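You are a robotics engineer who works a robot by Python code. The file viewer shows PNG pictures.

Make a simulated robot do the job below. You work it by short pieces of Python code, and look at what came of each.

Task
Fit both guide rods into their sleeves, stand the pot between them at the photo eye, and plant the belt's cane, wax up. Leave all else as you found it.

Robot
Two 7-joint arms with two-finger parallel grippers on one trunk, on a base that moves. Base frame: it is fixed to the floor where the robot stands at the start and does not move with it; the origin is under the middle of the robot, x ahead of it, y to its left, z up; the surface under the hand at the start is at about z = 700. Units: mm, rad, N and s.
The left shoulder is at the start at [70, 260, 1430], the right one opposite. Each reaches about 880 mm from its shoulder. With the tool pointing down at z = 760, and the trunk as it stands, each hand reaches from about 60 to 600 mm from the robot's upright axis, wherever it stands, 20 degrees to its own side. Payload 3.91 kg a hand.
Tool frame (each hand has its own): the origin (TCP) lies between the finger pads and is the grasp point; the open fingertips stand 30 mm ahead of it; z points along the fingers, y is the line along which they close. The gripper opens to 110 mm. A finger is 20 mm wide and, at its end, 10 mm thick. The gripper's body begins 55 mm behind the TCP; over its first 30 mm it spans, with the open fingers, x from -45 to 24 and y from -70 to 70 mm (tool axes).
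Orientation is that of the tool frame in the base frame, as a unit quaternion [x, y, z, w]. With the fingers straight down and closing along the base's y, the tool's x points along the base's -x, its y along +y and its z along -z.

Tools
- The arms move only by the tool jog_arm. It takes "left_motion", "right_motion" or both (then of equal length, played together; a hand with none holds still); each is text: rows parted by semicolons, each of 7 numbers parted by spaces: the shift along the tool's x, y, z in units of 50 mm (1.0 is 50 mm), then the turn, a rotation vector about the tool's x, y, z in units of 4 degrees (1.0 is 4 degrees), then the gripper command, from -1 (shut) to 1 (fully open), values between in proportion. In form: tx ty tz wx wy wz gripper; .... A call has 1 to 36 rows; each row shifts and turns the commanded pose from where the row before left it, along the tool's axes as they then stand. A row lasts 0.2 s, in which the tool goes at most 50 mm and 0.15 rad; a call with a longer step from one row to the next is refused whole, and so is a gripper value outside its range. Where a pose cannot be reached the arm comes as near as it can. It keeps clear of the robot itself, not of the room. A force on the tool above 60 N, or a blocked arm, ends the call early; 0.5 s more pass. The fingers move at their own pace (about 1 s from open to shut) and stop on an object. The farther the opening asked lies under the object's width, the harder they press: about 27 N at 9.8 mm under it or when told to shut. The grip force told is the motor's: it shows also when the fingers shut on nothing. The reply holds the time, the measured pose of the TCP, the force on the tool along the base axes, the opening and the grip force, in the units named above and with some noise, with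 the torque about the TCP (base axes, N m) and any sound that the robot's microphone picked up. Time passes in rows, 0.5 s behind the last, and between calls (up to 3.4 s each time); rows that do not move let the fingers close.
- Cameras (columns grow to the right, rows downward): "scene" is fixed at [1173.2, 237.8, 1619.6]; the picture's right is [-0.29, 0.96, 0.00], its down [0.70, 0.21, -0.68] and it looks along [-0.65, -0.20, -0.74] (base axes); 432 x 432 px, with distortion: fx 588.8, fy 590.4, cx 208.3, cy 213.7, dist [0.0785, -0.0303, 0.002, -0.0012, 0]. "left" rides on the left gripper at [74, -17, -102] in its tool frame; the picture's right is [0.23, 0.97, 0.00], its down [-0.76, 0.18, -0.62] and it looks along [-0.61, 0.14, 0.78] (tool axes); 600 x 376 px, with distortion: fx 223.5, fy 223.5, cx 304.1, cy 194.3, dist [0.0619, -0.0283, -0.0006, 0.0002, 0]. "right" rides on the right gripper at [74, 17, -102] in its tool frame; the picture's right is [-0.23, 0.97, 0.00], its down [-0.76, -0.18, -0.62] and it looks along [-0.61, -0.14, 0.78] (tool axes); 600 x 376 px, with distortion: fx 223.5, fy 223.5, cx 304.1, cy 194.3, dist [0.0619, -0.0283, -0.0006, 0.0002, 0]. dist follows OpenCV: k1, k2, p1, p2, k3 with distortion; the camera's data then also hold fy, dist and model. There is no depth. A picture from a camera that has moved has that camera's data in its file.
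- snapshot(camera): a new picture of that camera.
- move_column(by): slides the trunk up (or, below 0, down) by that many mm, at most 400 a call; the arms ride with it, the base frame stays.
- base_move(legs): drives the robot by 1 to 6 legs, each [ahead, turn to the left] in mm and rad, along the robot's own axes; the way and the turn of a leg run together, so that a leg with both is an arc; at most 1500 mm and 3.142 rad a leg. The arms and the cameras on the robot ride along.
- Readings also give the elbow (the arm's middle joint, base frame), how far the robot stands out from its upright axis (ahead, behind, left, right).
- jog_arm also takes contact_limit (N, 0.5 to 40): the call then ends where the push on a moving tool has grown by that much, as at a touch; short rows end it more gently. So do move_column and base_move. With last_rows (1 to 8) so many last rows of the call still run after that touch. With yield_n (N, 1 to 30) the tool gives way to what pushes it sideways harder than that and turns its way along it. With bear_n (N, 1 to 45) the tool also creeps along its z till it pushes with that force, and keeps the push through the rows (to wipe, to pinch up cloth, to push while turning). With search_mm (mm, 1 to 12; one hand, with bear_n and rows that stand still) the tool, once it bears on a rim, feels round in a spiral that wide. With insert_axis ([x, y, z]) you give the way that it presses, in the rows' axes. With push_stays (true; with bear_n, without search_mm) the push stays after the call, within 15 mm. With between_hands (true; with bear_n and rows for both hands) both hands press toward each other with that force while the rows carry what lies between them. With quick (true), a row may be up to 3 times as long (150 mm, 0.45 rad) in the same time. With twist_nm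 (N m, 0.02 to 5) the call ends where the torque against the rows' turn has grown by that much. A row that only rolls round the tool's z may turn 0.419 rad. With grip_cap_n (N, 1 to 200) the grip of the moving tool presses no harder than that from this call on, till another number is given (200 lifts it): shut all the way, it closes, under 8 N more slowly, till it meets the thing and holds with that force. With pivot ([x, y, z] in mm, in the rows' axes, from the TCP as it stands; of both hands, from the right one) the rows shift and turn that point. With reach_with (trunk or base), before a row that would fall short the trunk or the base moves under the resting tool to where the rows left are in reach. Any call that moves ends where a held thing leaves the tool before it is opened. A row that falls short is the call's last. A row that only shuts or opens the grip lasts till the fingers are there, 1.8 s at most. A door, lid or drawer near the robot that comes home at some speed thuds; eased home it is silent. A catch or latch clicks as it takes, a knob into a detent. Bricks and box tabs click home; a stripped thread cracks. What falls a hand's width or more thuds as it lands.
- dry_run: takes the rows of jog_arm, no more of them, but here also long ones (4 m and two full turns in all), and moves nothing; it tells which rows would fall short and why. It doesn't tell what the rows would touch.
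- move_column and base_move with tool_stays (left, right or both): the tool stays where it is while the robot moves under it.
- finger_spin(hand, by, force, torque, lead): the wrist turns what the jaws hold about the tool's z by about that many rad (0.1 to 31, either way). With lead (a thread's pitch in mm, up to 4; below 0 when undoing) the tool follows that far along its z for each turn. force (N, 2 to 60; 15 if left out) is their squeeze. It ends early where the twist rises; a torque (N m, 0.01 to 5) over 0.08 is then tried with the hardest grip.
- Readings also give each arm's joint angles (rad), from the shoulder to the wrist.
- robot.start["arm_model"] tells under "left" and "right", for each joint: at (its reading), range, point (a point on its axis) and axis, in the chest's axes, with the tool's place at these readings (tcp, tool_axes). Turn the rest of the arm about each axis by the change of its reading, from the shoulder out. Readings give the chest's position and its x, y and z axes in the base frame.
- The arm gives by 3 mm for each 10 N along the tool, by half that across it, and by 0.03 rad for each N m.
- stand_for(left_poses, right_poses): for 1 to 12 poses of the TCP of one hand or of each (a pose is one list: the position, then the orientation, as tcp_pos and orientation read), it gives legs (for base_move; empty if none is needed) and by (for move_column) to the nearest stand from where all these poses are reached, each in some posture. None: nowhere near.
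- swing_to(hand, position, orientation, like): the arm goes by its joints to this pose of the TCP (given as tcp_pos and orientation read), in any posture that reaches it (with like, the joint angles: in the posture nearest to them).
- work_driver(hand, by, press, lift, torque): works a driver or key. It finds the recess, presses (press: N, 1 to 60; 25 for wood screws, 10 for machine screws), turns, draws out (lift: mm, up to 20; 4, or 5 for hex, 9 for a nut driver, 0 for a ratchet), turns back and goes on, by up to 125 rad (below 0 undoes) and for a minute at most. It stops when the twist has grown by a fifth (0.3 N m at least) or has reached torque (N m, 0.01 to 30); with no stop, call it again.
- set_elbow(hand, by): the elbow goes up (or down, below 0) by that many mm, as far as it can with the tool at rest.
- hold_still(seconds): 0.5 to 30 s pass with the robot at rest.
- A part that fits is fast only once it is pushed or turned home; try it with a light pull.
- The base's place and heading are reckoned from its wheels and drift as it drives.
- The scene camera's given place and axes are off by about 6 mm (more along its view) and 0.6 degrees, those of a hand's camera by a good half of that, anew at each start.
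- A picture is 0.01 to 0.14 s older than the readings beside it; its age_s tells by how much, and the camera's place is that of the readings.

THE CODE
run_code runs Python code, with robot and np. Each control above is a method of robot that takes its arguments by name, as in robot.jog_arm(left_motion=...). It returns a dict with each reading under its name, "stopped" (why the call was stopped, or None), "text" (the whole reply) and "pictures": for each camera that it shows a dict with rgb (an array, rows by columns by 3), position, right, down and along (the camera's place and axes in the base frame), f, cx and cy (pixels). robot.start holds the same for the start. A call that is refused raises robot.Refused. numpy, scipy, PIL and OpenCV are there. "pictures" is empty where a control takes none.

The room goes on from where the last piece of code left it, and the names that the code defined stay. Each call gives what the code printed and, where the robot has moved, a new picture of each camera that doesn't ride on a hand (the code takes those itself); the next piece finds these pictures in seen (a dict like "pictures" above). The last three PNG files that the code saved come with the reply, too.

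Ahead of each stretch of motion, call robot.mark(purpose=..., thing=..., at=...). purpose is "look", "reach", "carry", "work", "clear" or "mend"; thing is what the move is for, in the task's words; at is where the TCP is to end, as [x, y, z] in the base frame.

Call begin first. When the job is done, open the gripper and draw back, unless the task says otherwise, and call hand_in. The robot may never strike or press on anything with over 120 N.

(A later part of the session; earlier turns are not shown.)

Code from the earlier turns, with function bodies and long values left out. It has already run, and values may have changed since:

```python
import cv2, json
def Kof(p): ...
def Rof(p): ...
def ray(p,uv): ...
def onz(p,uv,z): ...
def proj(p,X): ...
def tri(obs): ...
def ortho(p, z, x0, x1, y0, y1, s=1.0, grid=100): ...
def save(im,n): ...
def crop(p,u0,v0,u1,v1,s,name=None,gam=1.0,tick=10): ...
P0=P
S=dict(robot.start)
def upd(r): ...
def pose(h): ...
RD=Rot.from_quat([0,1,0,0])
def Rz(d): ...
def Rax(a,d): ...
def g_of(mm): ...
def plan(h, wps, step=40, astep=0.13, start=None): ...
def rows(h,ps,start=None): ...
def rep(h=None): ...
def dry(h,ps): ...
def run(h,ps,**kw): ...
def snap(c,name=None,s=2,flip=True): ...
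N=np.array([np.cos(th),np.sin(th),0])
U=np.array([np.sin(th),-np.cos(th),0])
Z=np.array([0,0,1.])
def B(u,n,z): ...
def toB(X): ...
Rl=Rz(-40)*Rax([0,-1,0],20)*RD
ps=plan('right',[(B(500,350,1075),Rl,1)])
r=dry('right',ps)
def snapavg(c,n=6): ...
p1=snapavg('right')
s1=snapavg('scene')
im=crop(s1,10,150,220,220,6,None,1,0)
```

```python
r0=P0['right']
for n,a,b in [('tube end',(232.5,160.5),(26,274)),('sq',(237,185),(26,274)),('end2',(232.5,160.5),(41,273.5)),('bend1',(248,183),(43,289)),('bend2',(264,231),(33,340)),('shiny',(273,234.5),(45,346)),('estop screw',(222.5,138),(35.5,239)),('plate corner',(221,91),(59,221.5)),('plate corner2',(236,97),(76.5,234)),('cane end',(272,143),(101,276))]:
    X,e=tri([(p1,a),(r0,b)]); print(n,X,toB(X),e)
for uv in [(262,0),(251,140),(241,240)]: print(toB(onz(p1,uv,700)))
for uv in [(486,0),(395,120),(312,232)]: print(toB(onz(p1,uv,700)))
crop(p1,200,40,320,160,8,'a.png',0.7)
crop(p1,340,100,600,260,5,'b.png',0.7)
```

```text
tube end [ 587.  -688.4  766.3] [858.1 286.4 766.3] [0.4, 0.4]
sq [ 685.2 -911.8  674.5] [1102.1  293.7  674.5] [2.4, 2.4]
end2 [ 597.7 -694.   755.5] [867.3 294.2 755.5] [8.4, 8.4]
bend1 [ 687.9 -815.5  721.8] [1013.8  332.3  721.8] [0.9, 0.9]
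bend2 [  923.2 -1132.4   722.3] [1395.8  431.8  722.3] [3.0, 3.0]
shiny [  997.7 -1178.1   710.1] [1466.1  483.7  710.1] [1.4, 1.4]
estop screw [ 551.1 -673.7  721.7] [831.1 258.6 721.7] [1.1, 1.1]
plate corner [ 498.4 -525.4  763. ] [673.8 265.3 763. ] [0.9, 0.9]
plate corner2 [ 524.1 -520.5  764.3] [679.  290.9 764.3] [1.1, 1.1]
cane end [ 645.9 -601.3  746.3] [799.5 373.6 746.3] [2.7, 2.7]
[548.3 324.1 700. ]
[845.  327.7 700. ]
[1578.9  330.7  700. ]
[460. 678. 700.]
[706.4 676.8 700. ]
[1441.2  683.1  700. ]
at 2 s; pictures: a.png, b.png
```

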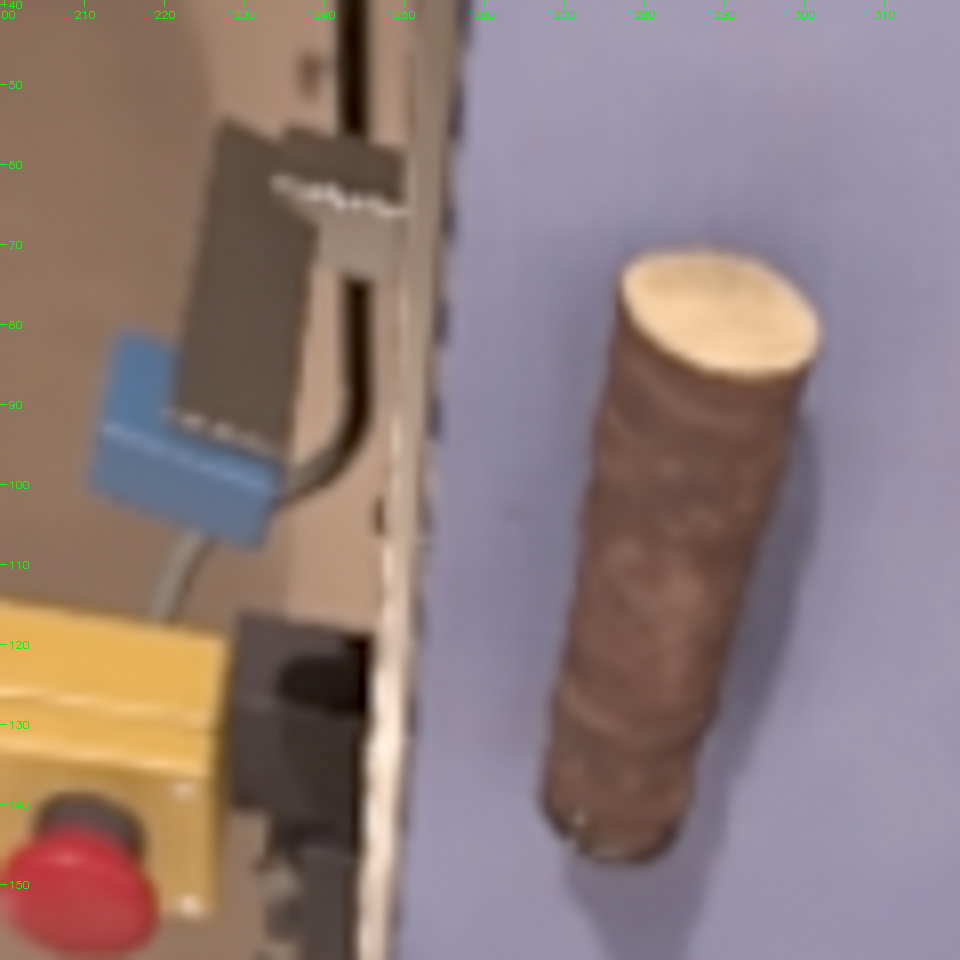

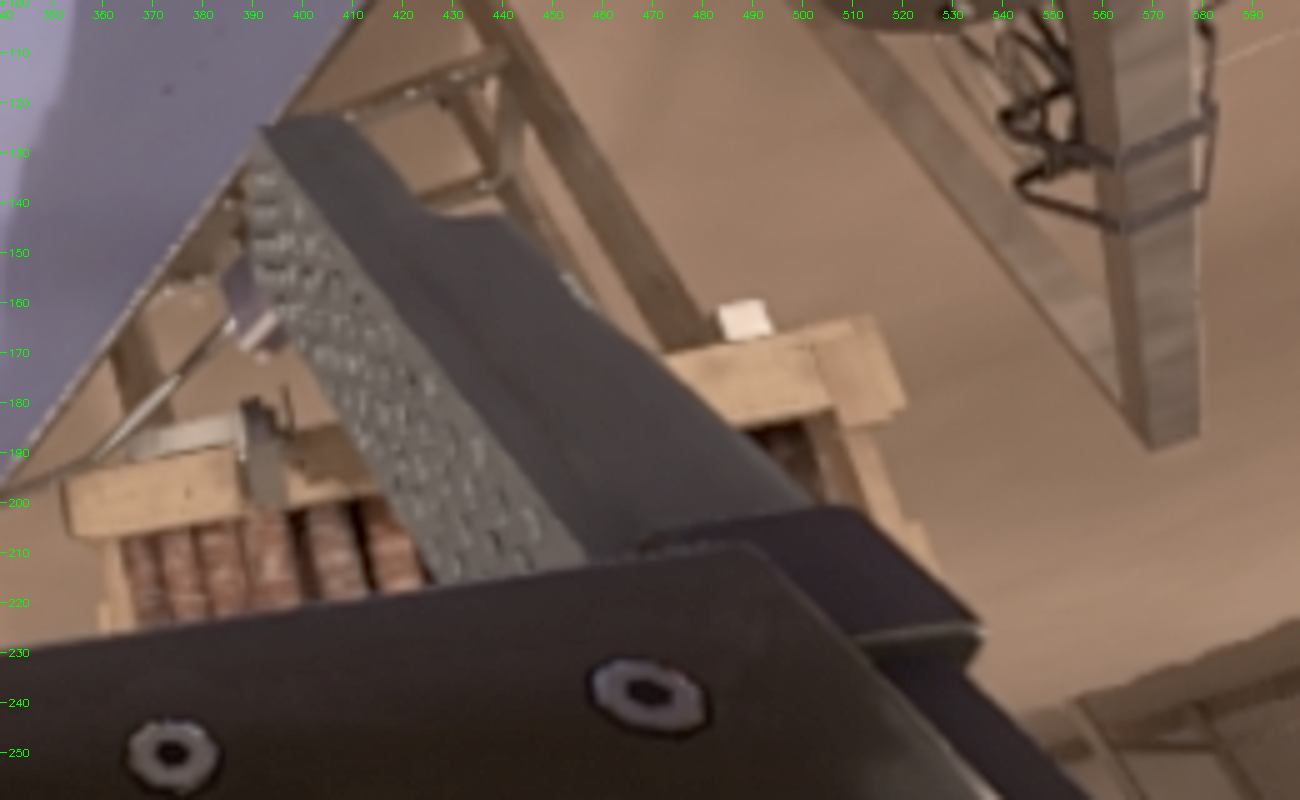

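```python
crop(s1,190,0,432,330,4,'a.png',0.55)
print('wall',[toB(onz(s1,uv,0)) for uv in [(5,45),(200,35),(425,20)]])
print('wall2',[toB(onz(p1,uv,0)) for uv in [(2,192),(60,235),(130,235),(220,234),(220,245)]])
for z in (200,300,400): print(z,[onz(s1,uv,z) for uv in [(321,238),(315,255),(312,220),(333,240),(214,181)]])
l1=snapavg('left'); crop(l1,0,0,600,376,2,'b.png',0.55,50)
crop(p1,0,0,600,376,2,'c.png',0.55,50)
```

```text
wall [array([  986.3, -1538.5,     0. ]), array([   10.4, -1555.1,     0. ]), array([-1178.3, -1580.2,     0. ])]
wall2 [array([ 2493.4, -1506.6,     0. ]), array([ 3375.2, -1534.7,     0. ]), array([3324.7, -874.1,    0. ]), array([3230.8,   93.8,    0. ]), array([3630.9,   81.9,    0. ])]
200 [array([-82.1, 230.9, 200. ]), array([ -8.9, 224.4, 200. ]), array([-149.5,  190.7,  200. ]), array([-84.9, 268.1, 200. ]), array([-231.4, -164.3,  200. ])]
300 [array([  6.3, 231.4, 300. ]), array([ 74.3, 225.4, 300. ]), array([-56.3, 194. , 300. ]), array([  3.7, 266. , 300. ]), array([-132.4, -136. ,  300. ])]
400 [array([ 94.7, 231.9, 400. ]), array([157.6, 226.3, 400. ]), array([ 36.8, 197.3, 400. ]), array([ 92.4, 263.9, 400. ]), array([ -33.5, -107.6,  400. ])]
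at 2 s; pictures: a.png, b.png, c.png
```

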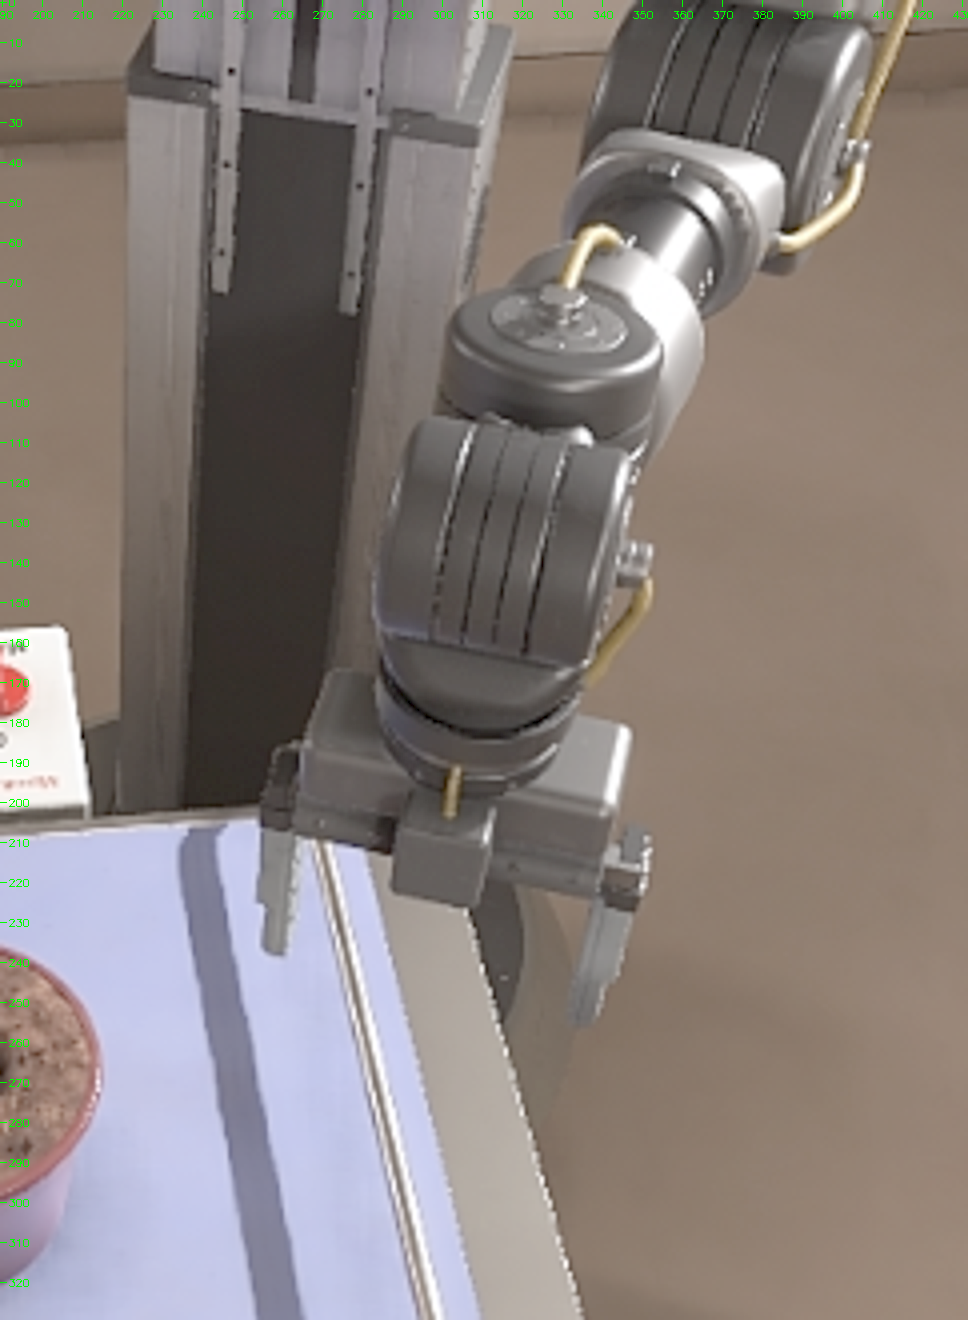

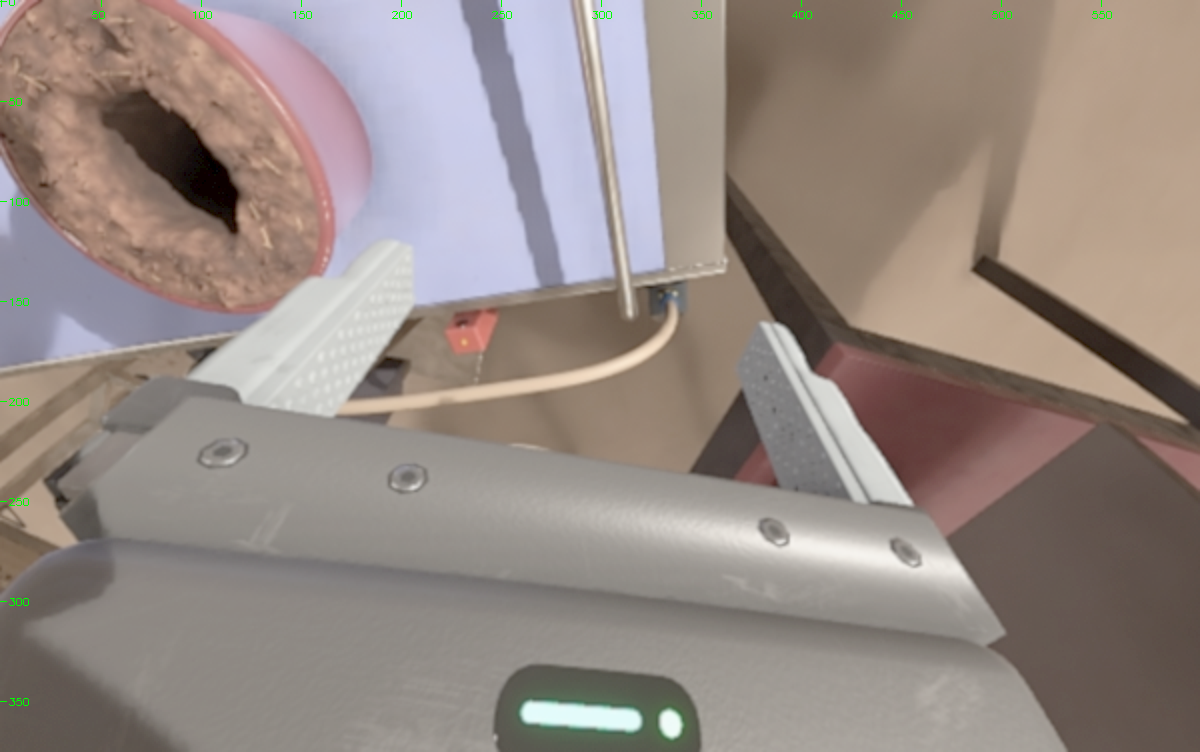

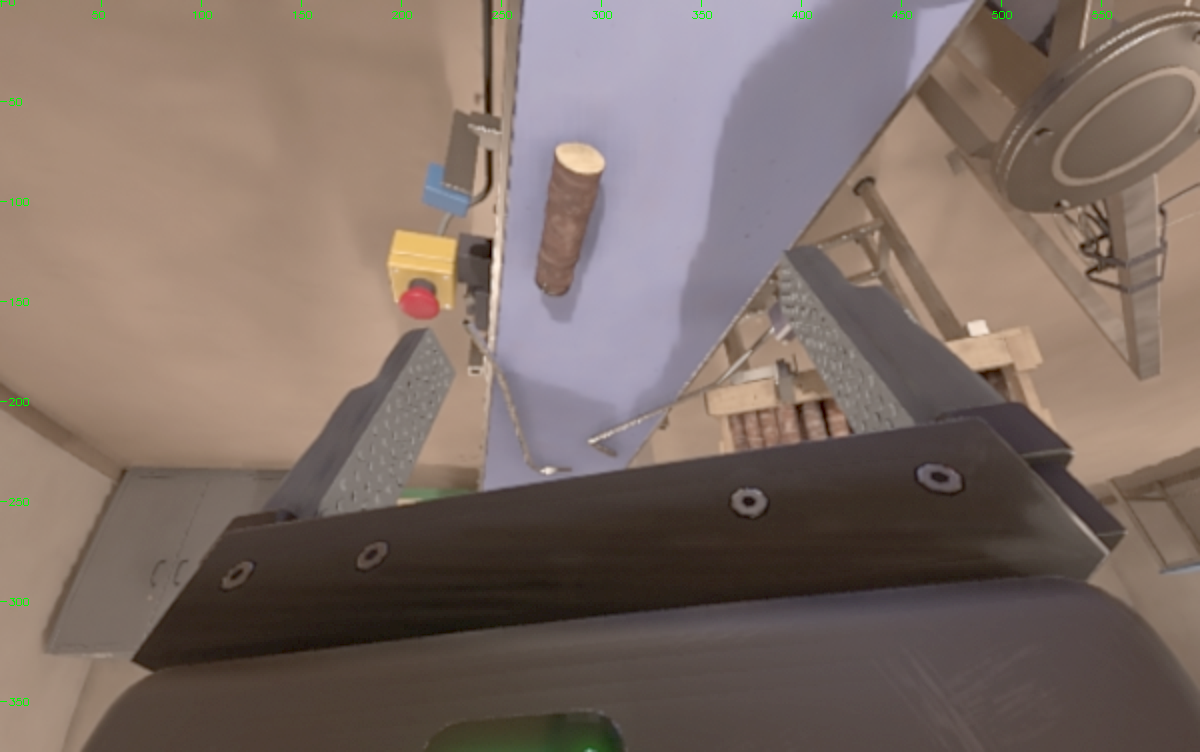

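```python
def after(legs,h):
    x,y,a=S['robot x, y, heading']; p=Rz(-np.degrees(a)).apply(pose(h)[0]-[x,y,0])
    for d,t in legs:
        for i in range(50):
            a+=t/100; x+=d/50*np.cos(a); y+=d/50*np.sin(a); a+=t/100
    return (Rz(np.degrees(a)).apply(p)+[x,y,0]).tolist()
legs=[[0,-1.236],[430,0]]
robot.mark(purpose='reach',thing='guide rods',at=after(legs,'left'))
r=upd(robot.base_move(legs=legs)); rep()
l2=snapavg('left'); crop(l2,0,0,600,376,2,'b.png',0.7,50)
def orthoB(p,z,u0,u1,n0,n1,s=1.0,grid=100,gam=0.75):
    q=dict(p); M=np.array([N,-U,Z])
    for k in ['position','right','down','along']: q[k]=M@np.array(p[k])
    q['rgb']=(255*(p['rgb']/255.)**gam).astype(np.uint8)
    return ortho(q,z,n0,n1,-u1,-u0,s,grid)
save(orthoB(l2,700,700,1600,100,900,1.3),'c.png')
```

```text
left pos [ 407.4 -601.3  929.8] x [-0.311, 0.95, 0.0] z [-0.003, -0.0, -1.0] F [0.7, -0.2, 0.9] T [-0.01, -0.01, -0.02] gap 110.2 gf 0.1 q [0.431, -0.044, -0.159, 1.307, 0.162, -1.74, 0.002]
right pos [-114.1 -719.7 1075.7] x [0.347, 0.874, -0.34] z [-0.126, -0.316, -0.94] F [-0.6, 0.1, 0.3] T [0.01, -0.01, -0.03] gap 110.0 gf 0.1 q [0.297, 0.257, -0.15, 1.991, 0.091, -2.012, 0.73]
t 11.0 stopped stopped in leg 2: the robot was blocked (the scanner: something stands in the base's way); the commanded pose is now the measured one base [39.5, -127.7, -1.251] chest [43.4, -129.7, 1429.6] []
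at 11 s; pictures: scene, b.png, c.png
```

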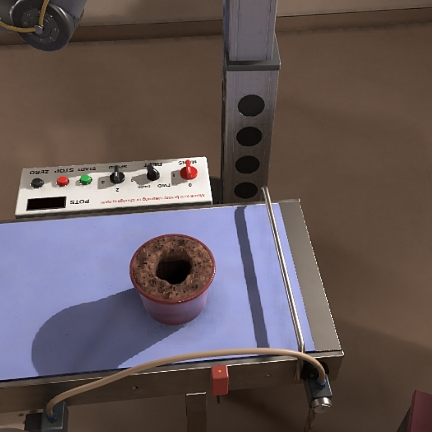

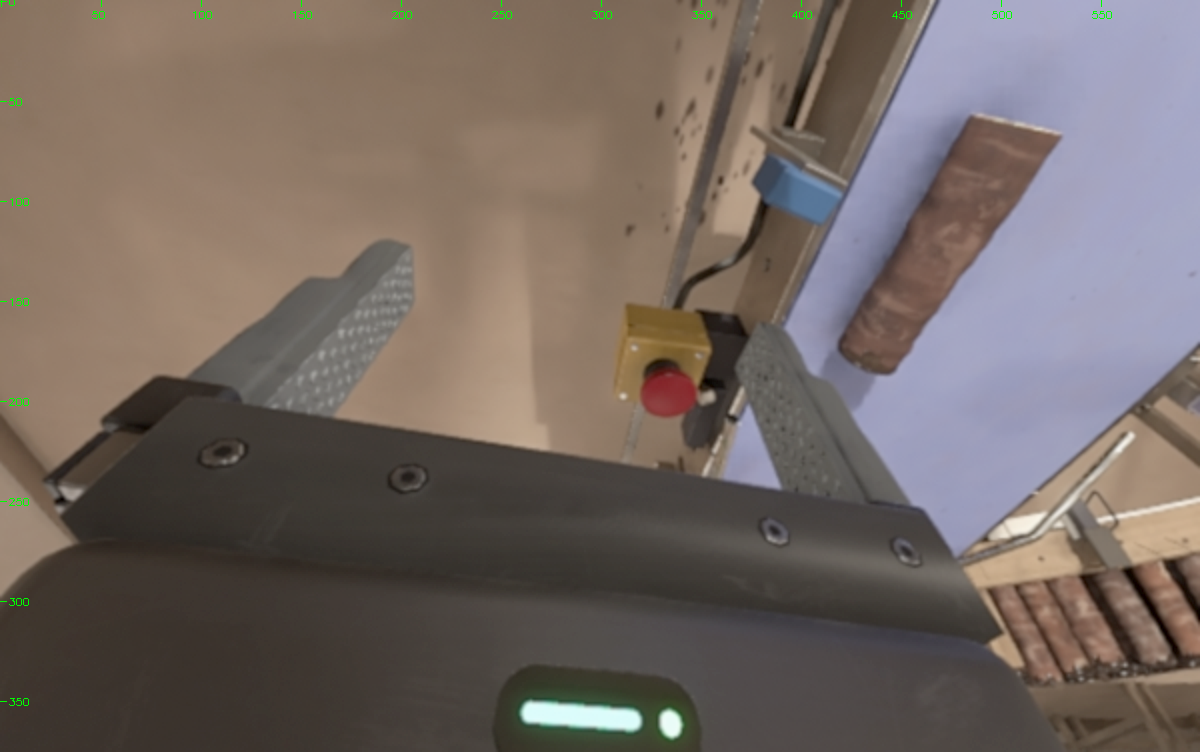

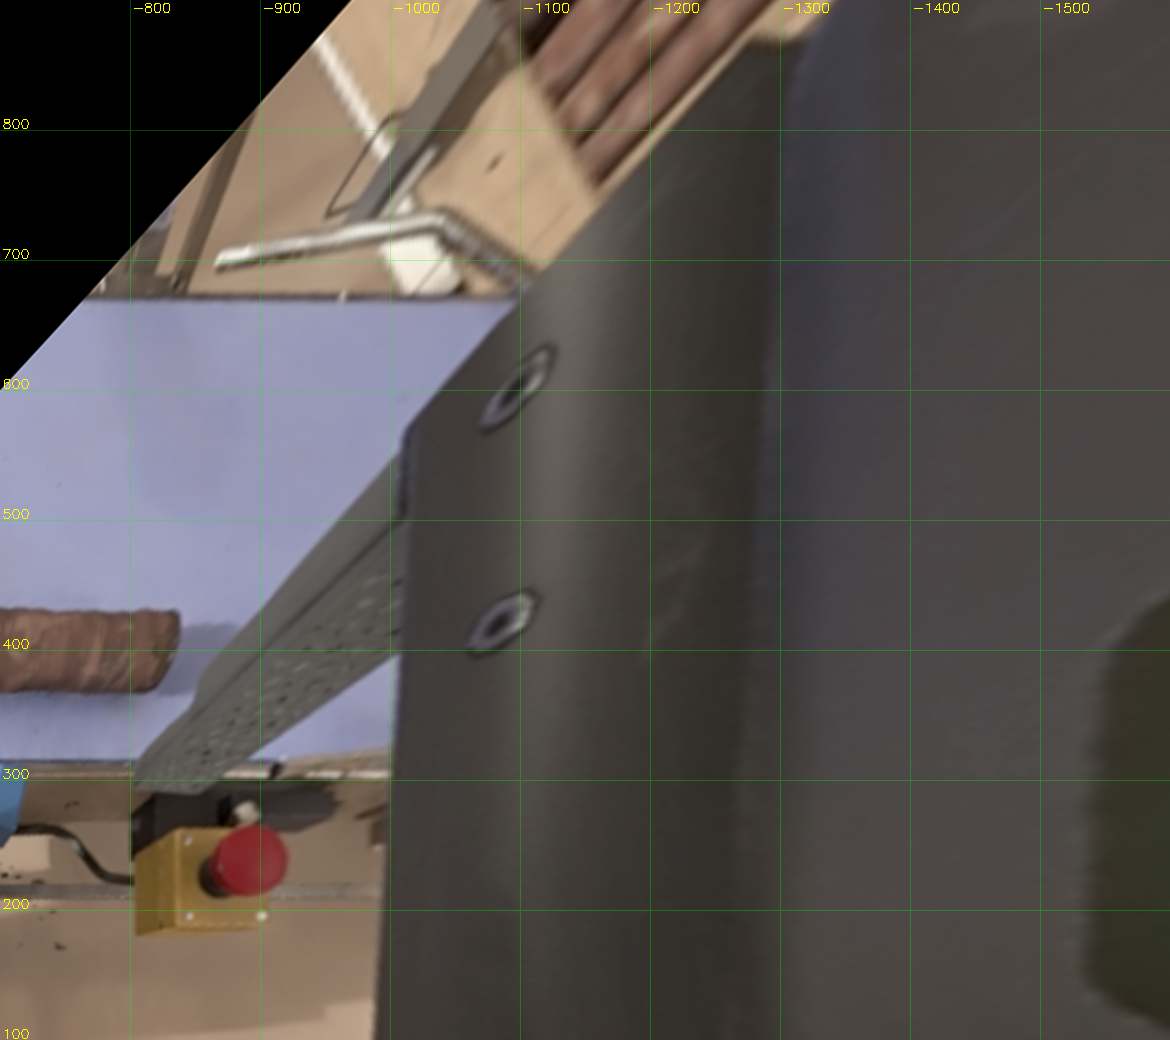

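```python
print(r['text'])
s2=snapavg('scene'); crop(s2,0,0,432,432,3,'a.png',0.55,50)
p2=snapavg('right'); crop(p2,0,0,600,376,2,'b.png',0.6,50)
print([toB(onz(l2,uv,0)) for uv in [(373,0),(340,140),(315,225)]])
print([toB(onz(s2,(196,394),z)) for z in (550,600,650)])
```

```text
t: 11.0
left_tcp_pos: [407.4, -601.3, 929.8]
left_orientation: [0.587, 0.81, -0.001, -0.001]
left_force: [0.7, -0.2, 0.9]
left_ft_torque: [-0.01, -0.01, -0.02]
left_finger_gap: 110.2
left_grasp_force: 0.1
left_joint angles: [0.431, -0.044, -0.159, 1.307, 0.162, -1.74, 0.002]
left_elbow: [346.8, -298.0, 1100.0]
right_tcp_pos: [-114.1, -719.7, 1075.7]
right_orientation: [0.815, 0.553, -0.143, 0.097]
right_force: [-0.6, 0.1, 0.3]
right_ft_torque: [0.01, -0.01, -0.03]
right_finger_gap: 110.0
right_grasp_force: 0.1
right_joint angles: [0.297, 0.257, -0.15, 1.991, 0.091, -2.012, 0.73]
right_elbow: [-227.6, -436.0, 1087.7]
trunk travel left (down, up): [-940.0, 0.0]
robot x, y, heading: [39.5, -127.7, -1.251]
stands out: [608.0, 284.0, 323.0, 417.0]
chest position: [43.4, -129.7, 1429.6]
chest axes: [[0.312, -0.9501, -0.0002], [0.9501, 0.312, 0.0001], [0.0, -0.0002, 1.0]]
stops so far: 1
stopped in leg 2: the robot was blocked (the scanner: something stands in the base's way); the commanded pose is now the measured one
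[array([568.5, 365.5,   0. ]), array([1078.5,  388.8,    0. ]), array([1686.8,  382.1,    0. ])]
[array([195. , 659.6, 550. ]), array([196.1, 683.8, 600. ]), array([197.2, 708. , 650. ])]
at 11 s; pictures: a.png, b.png
```

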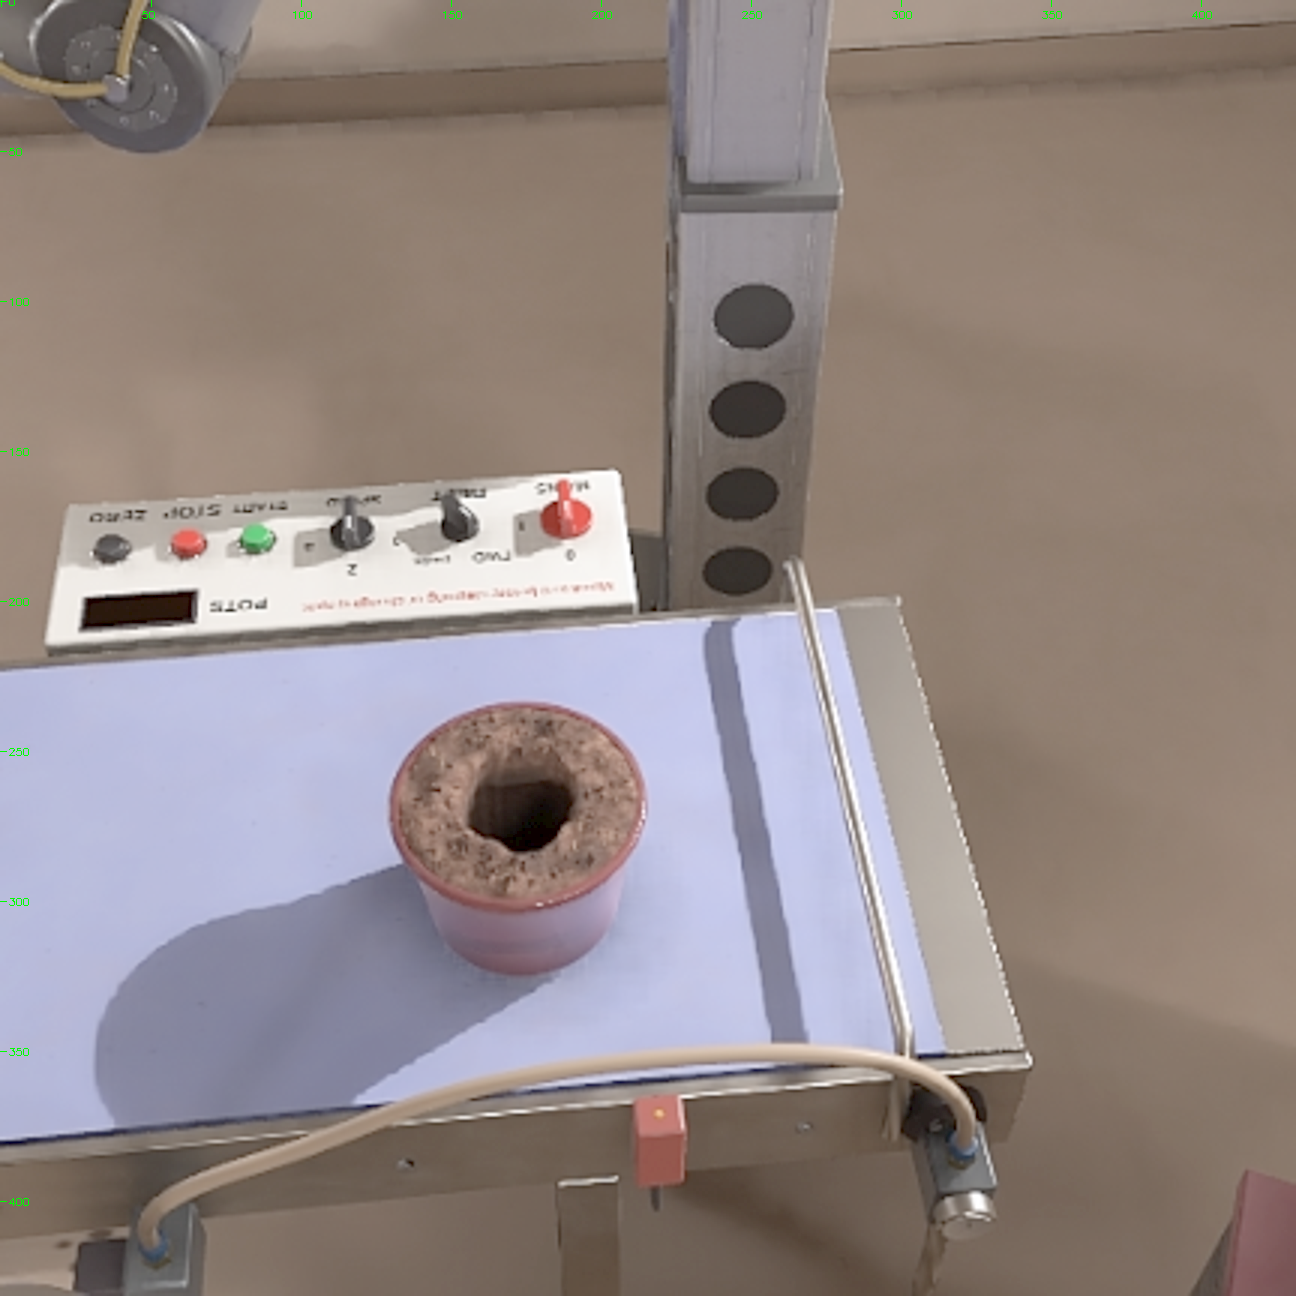

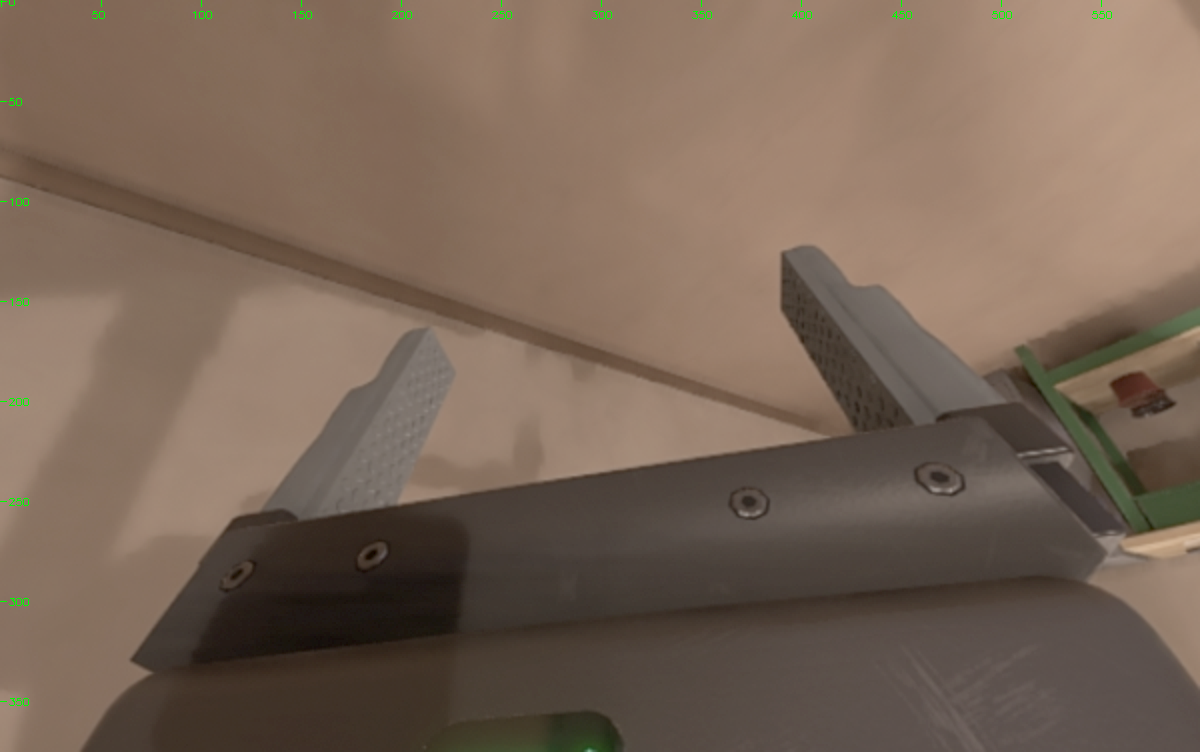

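```python
legs=[[0,-0.2],[150,0],[270,0.25]]
robot.mark(purpose='reach',thing='guide rods',at=after(legs,'left'))
r=upd(robot.base_move(legs=legs)); rep()
def baseB(): x,y,a=S['robot x, y, heading']; return toB(np.array([x,y,0]))[:2],np.degrees(a)+68
print(baseB())
l3=snapavg('left'); crop(l3,0,0,600,376,2,'b.png',0.7,50)
save(orthoB(l3,700,700,1600,100,900,1.3),'c.png')
```

```text
left pos [  512.3 -1002.7   930.1] x [-0.356, 0.934, 0.001] z [-0.003, -0.001, -1.0] F [0.0, -0.2, 0.1] T [0.01, 0.02, -0.01] gap 110.2 gf 0.0 q [0.429, -0.044, -0.159, 1.309, 0.162, -1.742, 0.002]
right pos [   -3.  -1145.1  1075.3] x [0.306, 0.889, -0.341] z [-0.114, -0.321, -0.94] F [-0.6, -0.4, 0.4] T [0.01, 0.03, -0.01] gap 110.0 gf 0.0 q [0.297, 0.257, -0.15, 1.993, 0.091, -2.012, 0.73]
t 15.1 stopped None base [128.8, -544.2, -1.211] chest [126.3, -548.1, 1430.3] []
(array([552.8, -84.4]), np.float64(-1.385188990342698))
at 15 s; pictures: scene, b.png, c.png
```

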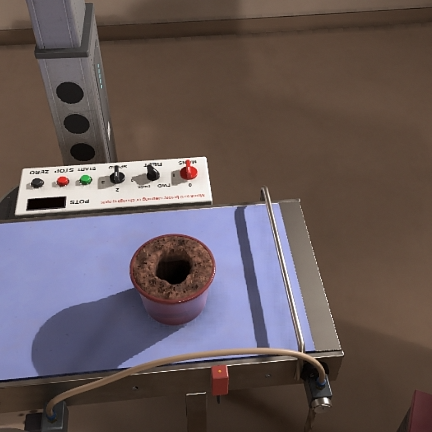

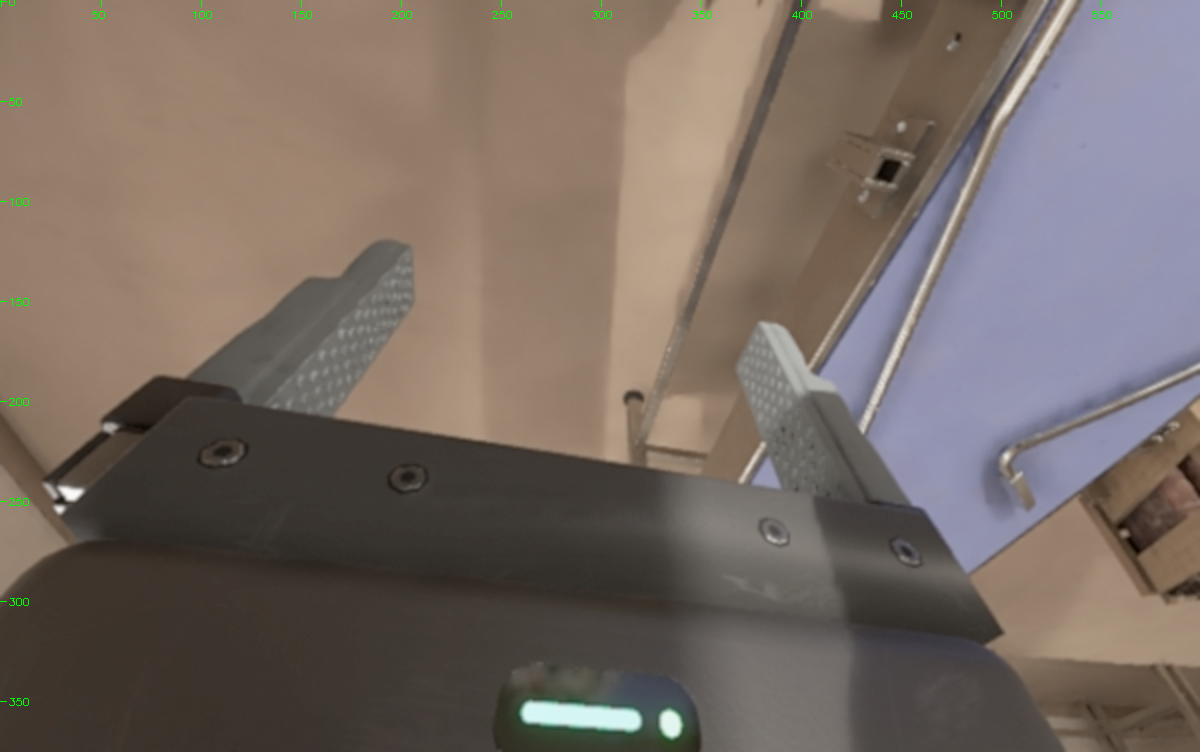

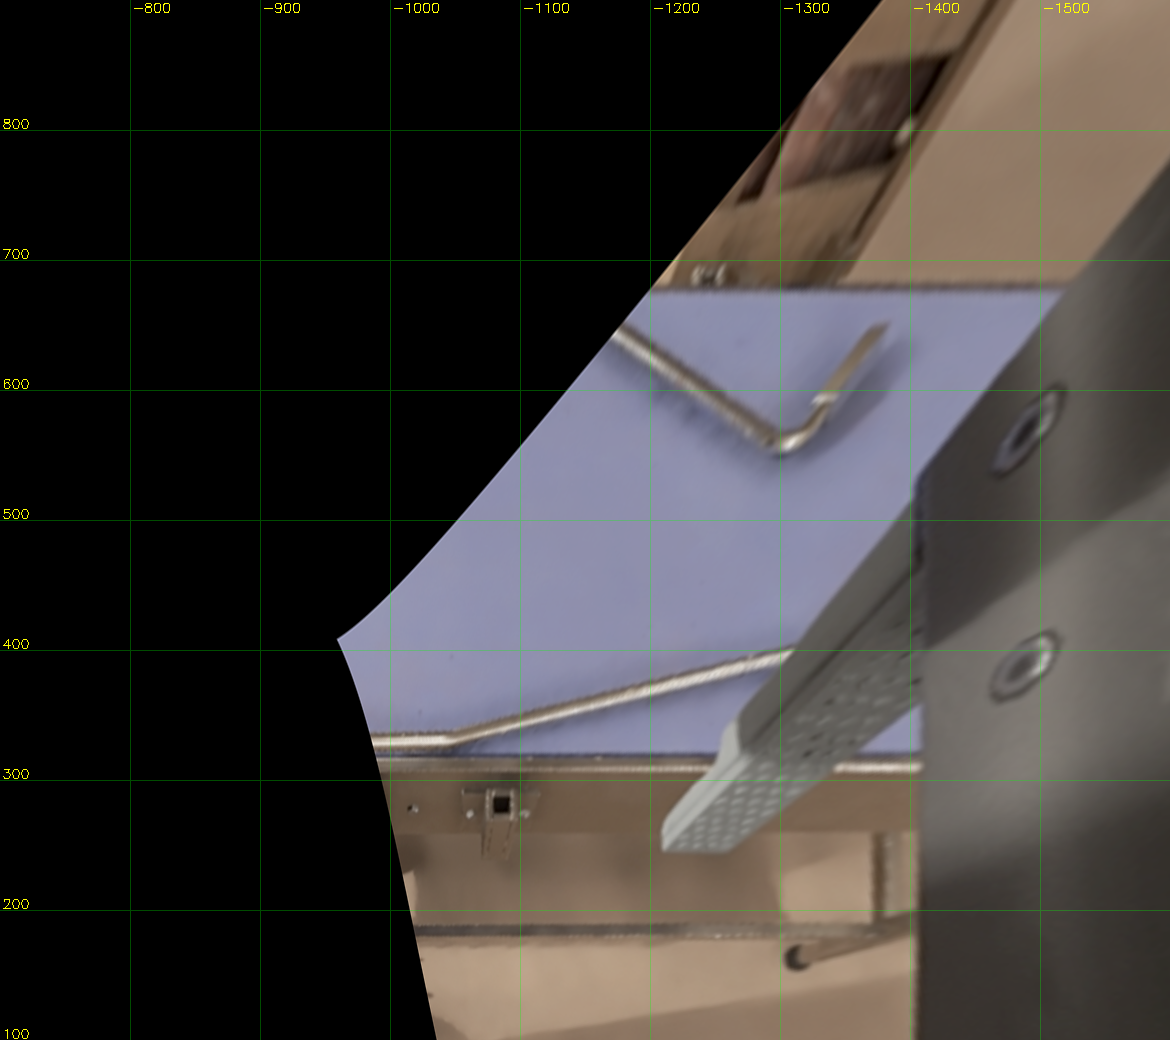

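```python
crop(l3,400,40,490,120,12,'a.png',0.7)
crop(l3,480,180,600,270,10,'b.png',0.7)
print(toB(l3['position']),toB(onz(l3,(316,199),0)))
X,e=tri([(p1,(237,185)),(l3,(443,84))]); print('sleeve',toB(X),e)
X,e=tri([(p1,(307,227)),(l3,(515,253))]); print('far shank end',toB(X),e)
X,e=tri([(p1,(294,220)),(l3,(502,228))]); print('far shank bend',toB(X),e)
X,e=tri([(p1,(358,191.5)),(l2,(519,267))]); print('far bend1',toB(X),e)
X,e=tri([(p1,(386,163)),(l2,(564,218))]); print('far tip',toB(X),e)
X,e=tri([(p1,(249,184)),(l3,(497,63))]); print('near bend1',toB(X),e)
X,e=tri([(p1,(331,213)),(l3,(580,215))]); print('far sleeve?',toB(X),e)
AM=robot.start['arm_model']
def fk(h,q,full=False):
    m=AM[h]; R=np.eye(3); t=np.zeros(3); pts=[];axs=[]
    for i in range(7):
        a=np.array(m['axis'][i]);a=a/np.linalg.norm(a);p=np.array(m['point'][i])
        pts.append(R@p+t);axs.append(R@a)
        Ri=cv2.Rodrigues(a*(q[i]-m['at'][i]))[0]
        t=t+R@(p-Ri@p); R=R@Ri
    tcp=R@np.array(m['tcp'])+t; Rt=R@np.array(m['tool_axes']).T
    return (tcp,Rt,np.array(pts),np.array(axs)) if full else (tcp,Rt)
def chest(): return np.array(S['chest position']),np.array(S['chest axes']).T
c,C=chest(); t,R=fk('right',S['right_joint angles']); print(C@t+c,pose('right')[0])
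```

```text
[1048.8   83.4 1031.2] [1873.5  330.2    0. ]
sleeve [1087.9  294.1  681.3] [3.0, 3.0]
far shank end [1366.8  633.8  707.4] [0.7, 0.7]
far shank bend [1306.6  554.3  702.5] [0.5, 0.5]
far bend1 [1043.9  748.5  693. ] [1.1, 1.1]
far tip [916.5 805.  642.9] [4.3, 4.3]
near bend1 [1050.3  334.5  699. ] [1.9, 1.9]
far sleeve? [1257.7  721.2  679.3] [0.8, 0.8]
[   -2.8 -1143.9  1077. ] [   -3.  -1145.1  1075.3]
at 15 s; pictures: a.png, b.png
```

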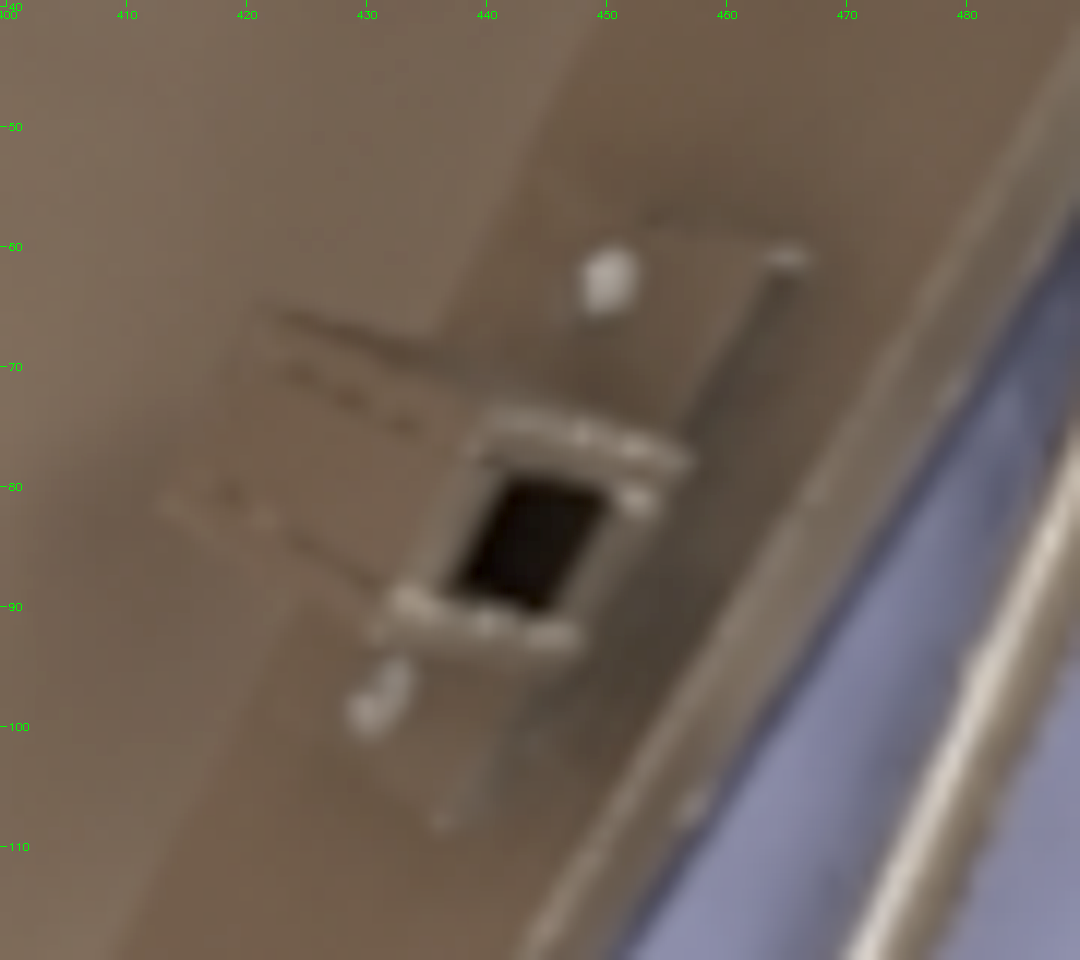

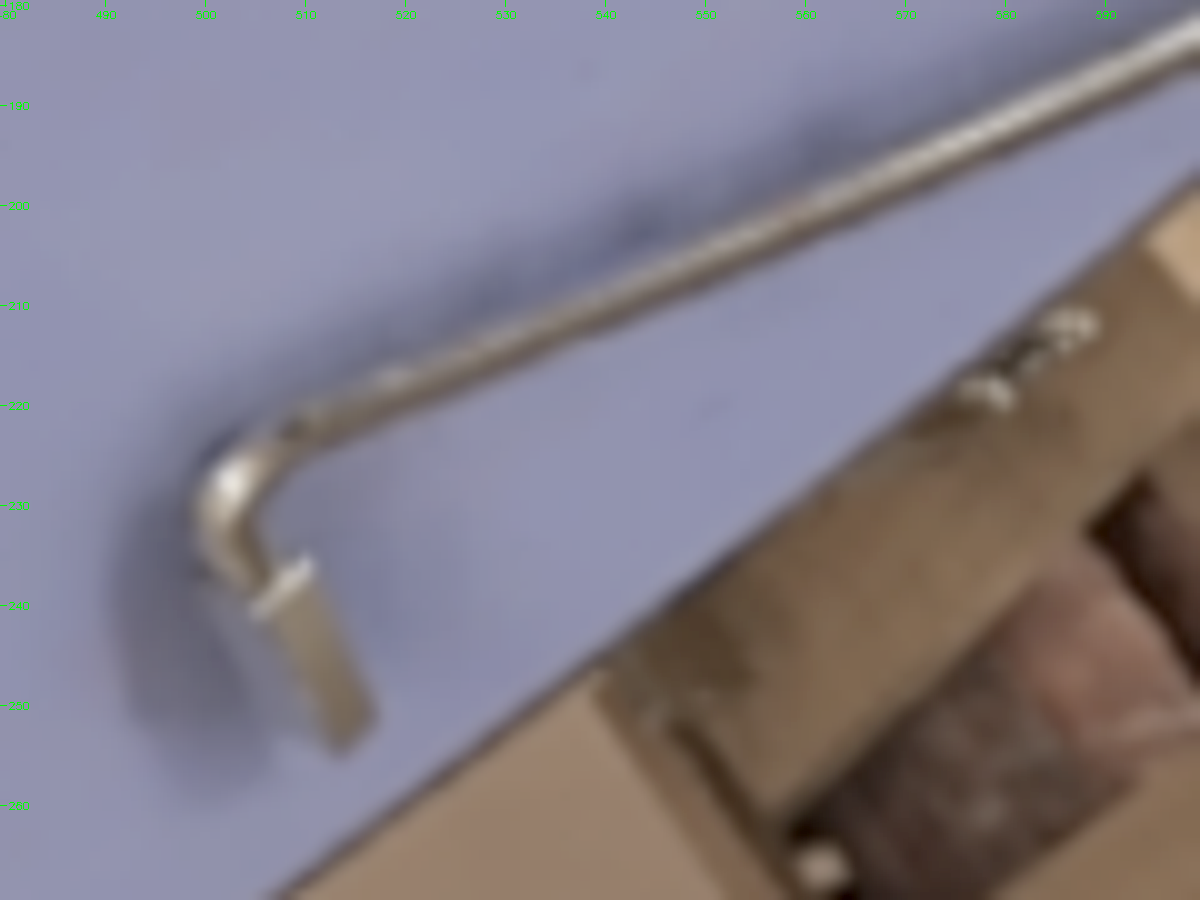

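```python
legs=[[130,0.135],[150,0]]
robot.mark(purpose='reach',thing='guide rods',at=after(legs,'left'))
r=upd(robot.base_move(legs=legs)); print(S['stopped'],baseB())
l4=snapavg('left'); crop(l4,0,0,600,376,2,'a.png',0.7,50)
if not S['stopped']:
    legs=[[255,0],[0,0.72]]
    robot.mark(purpose='reach',thing='guide rods',at=after(legs,'left'))
    r=upd(robot.base_move(legs=legs)); print(S['stopped'],baseB())
    l5=snapavg('left'); crop(l5,0,0,600,376,2,'b.png',0.7,50)
    save(np.vstack([orthoB(l4,706,900,1700,250,850,1.2),orthoB(l5,706,900,1700,250,850,1.2)]),'c.png')
```

```text
None (array([826.1, -62.9]), np.float64(7.094586377593494))
None (array([1077. ,  -36.6]), np.float64(47.83188561139502))
at 22 s; pictures: scene, a.png, b.png, c.png
```

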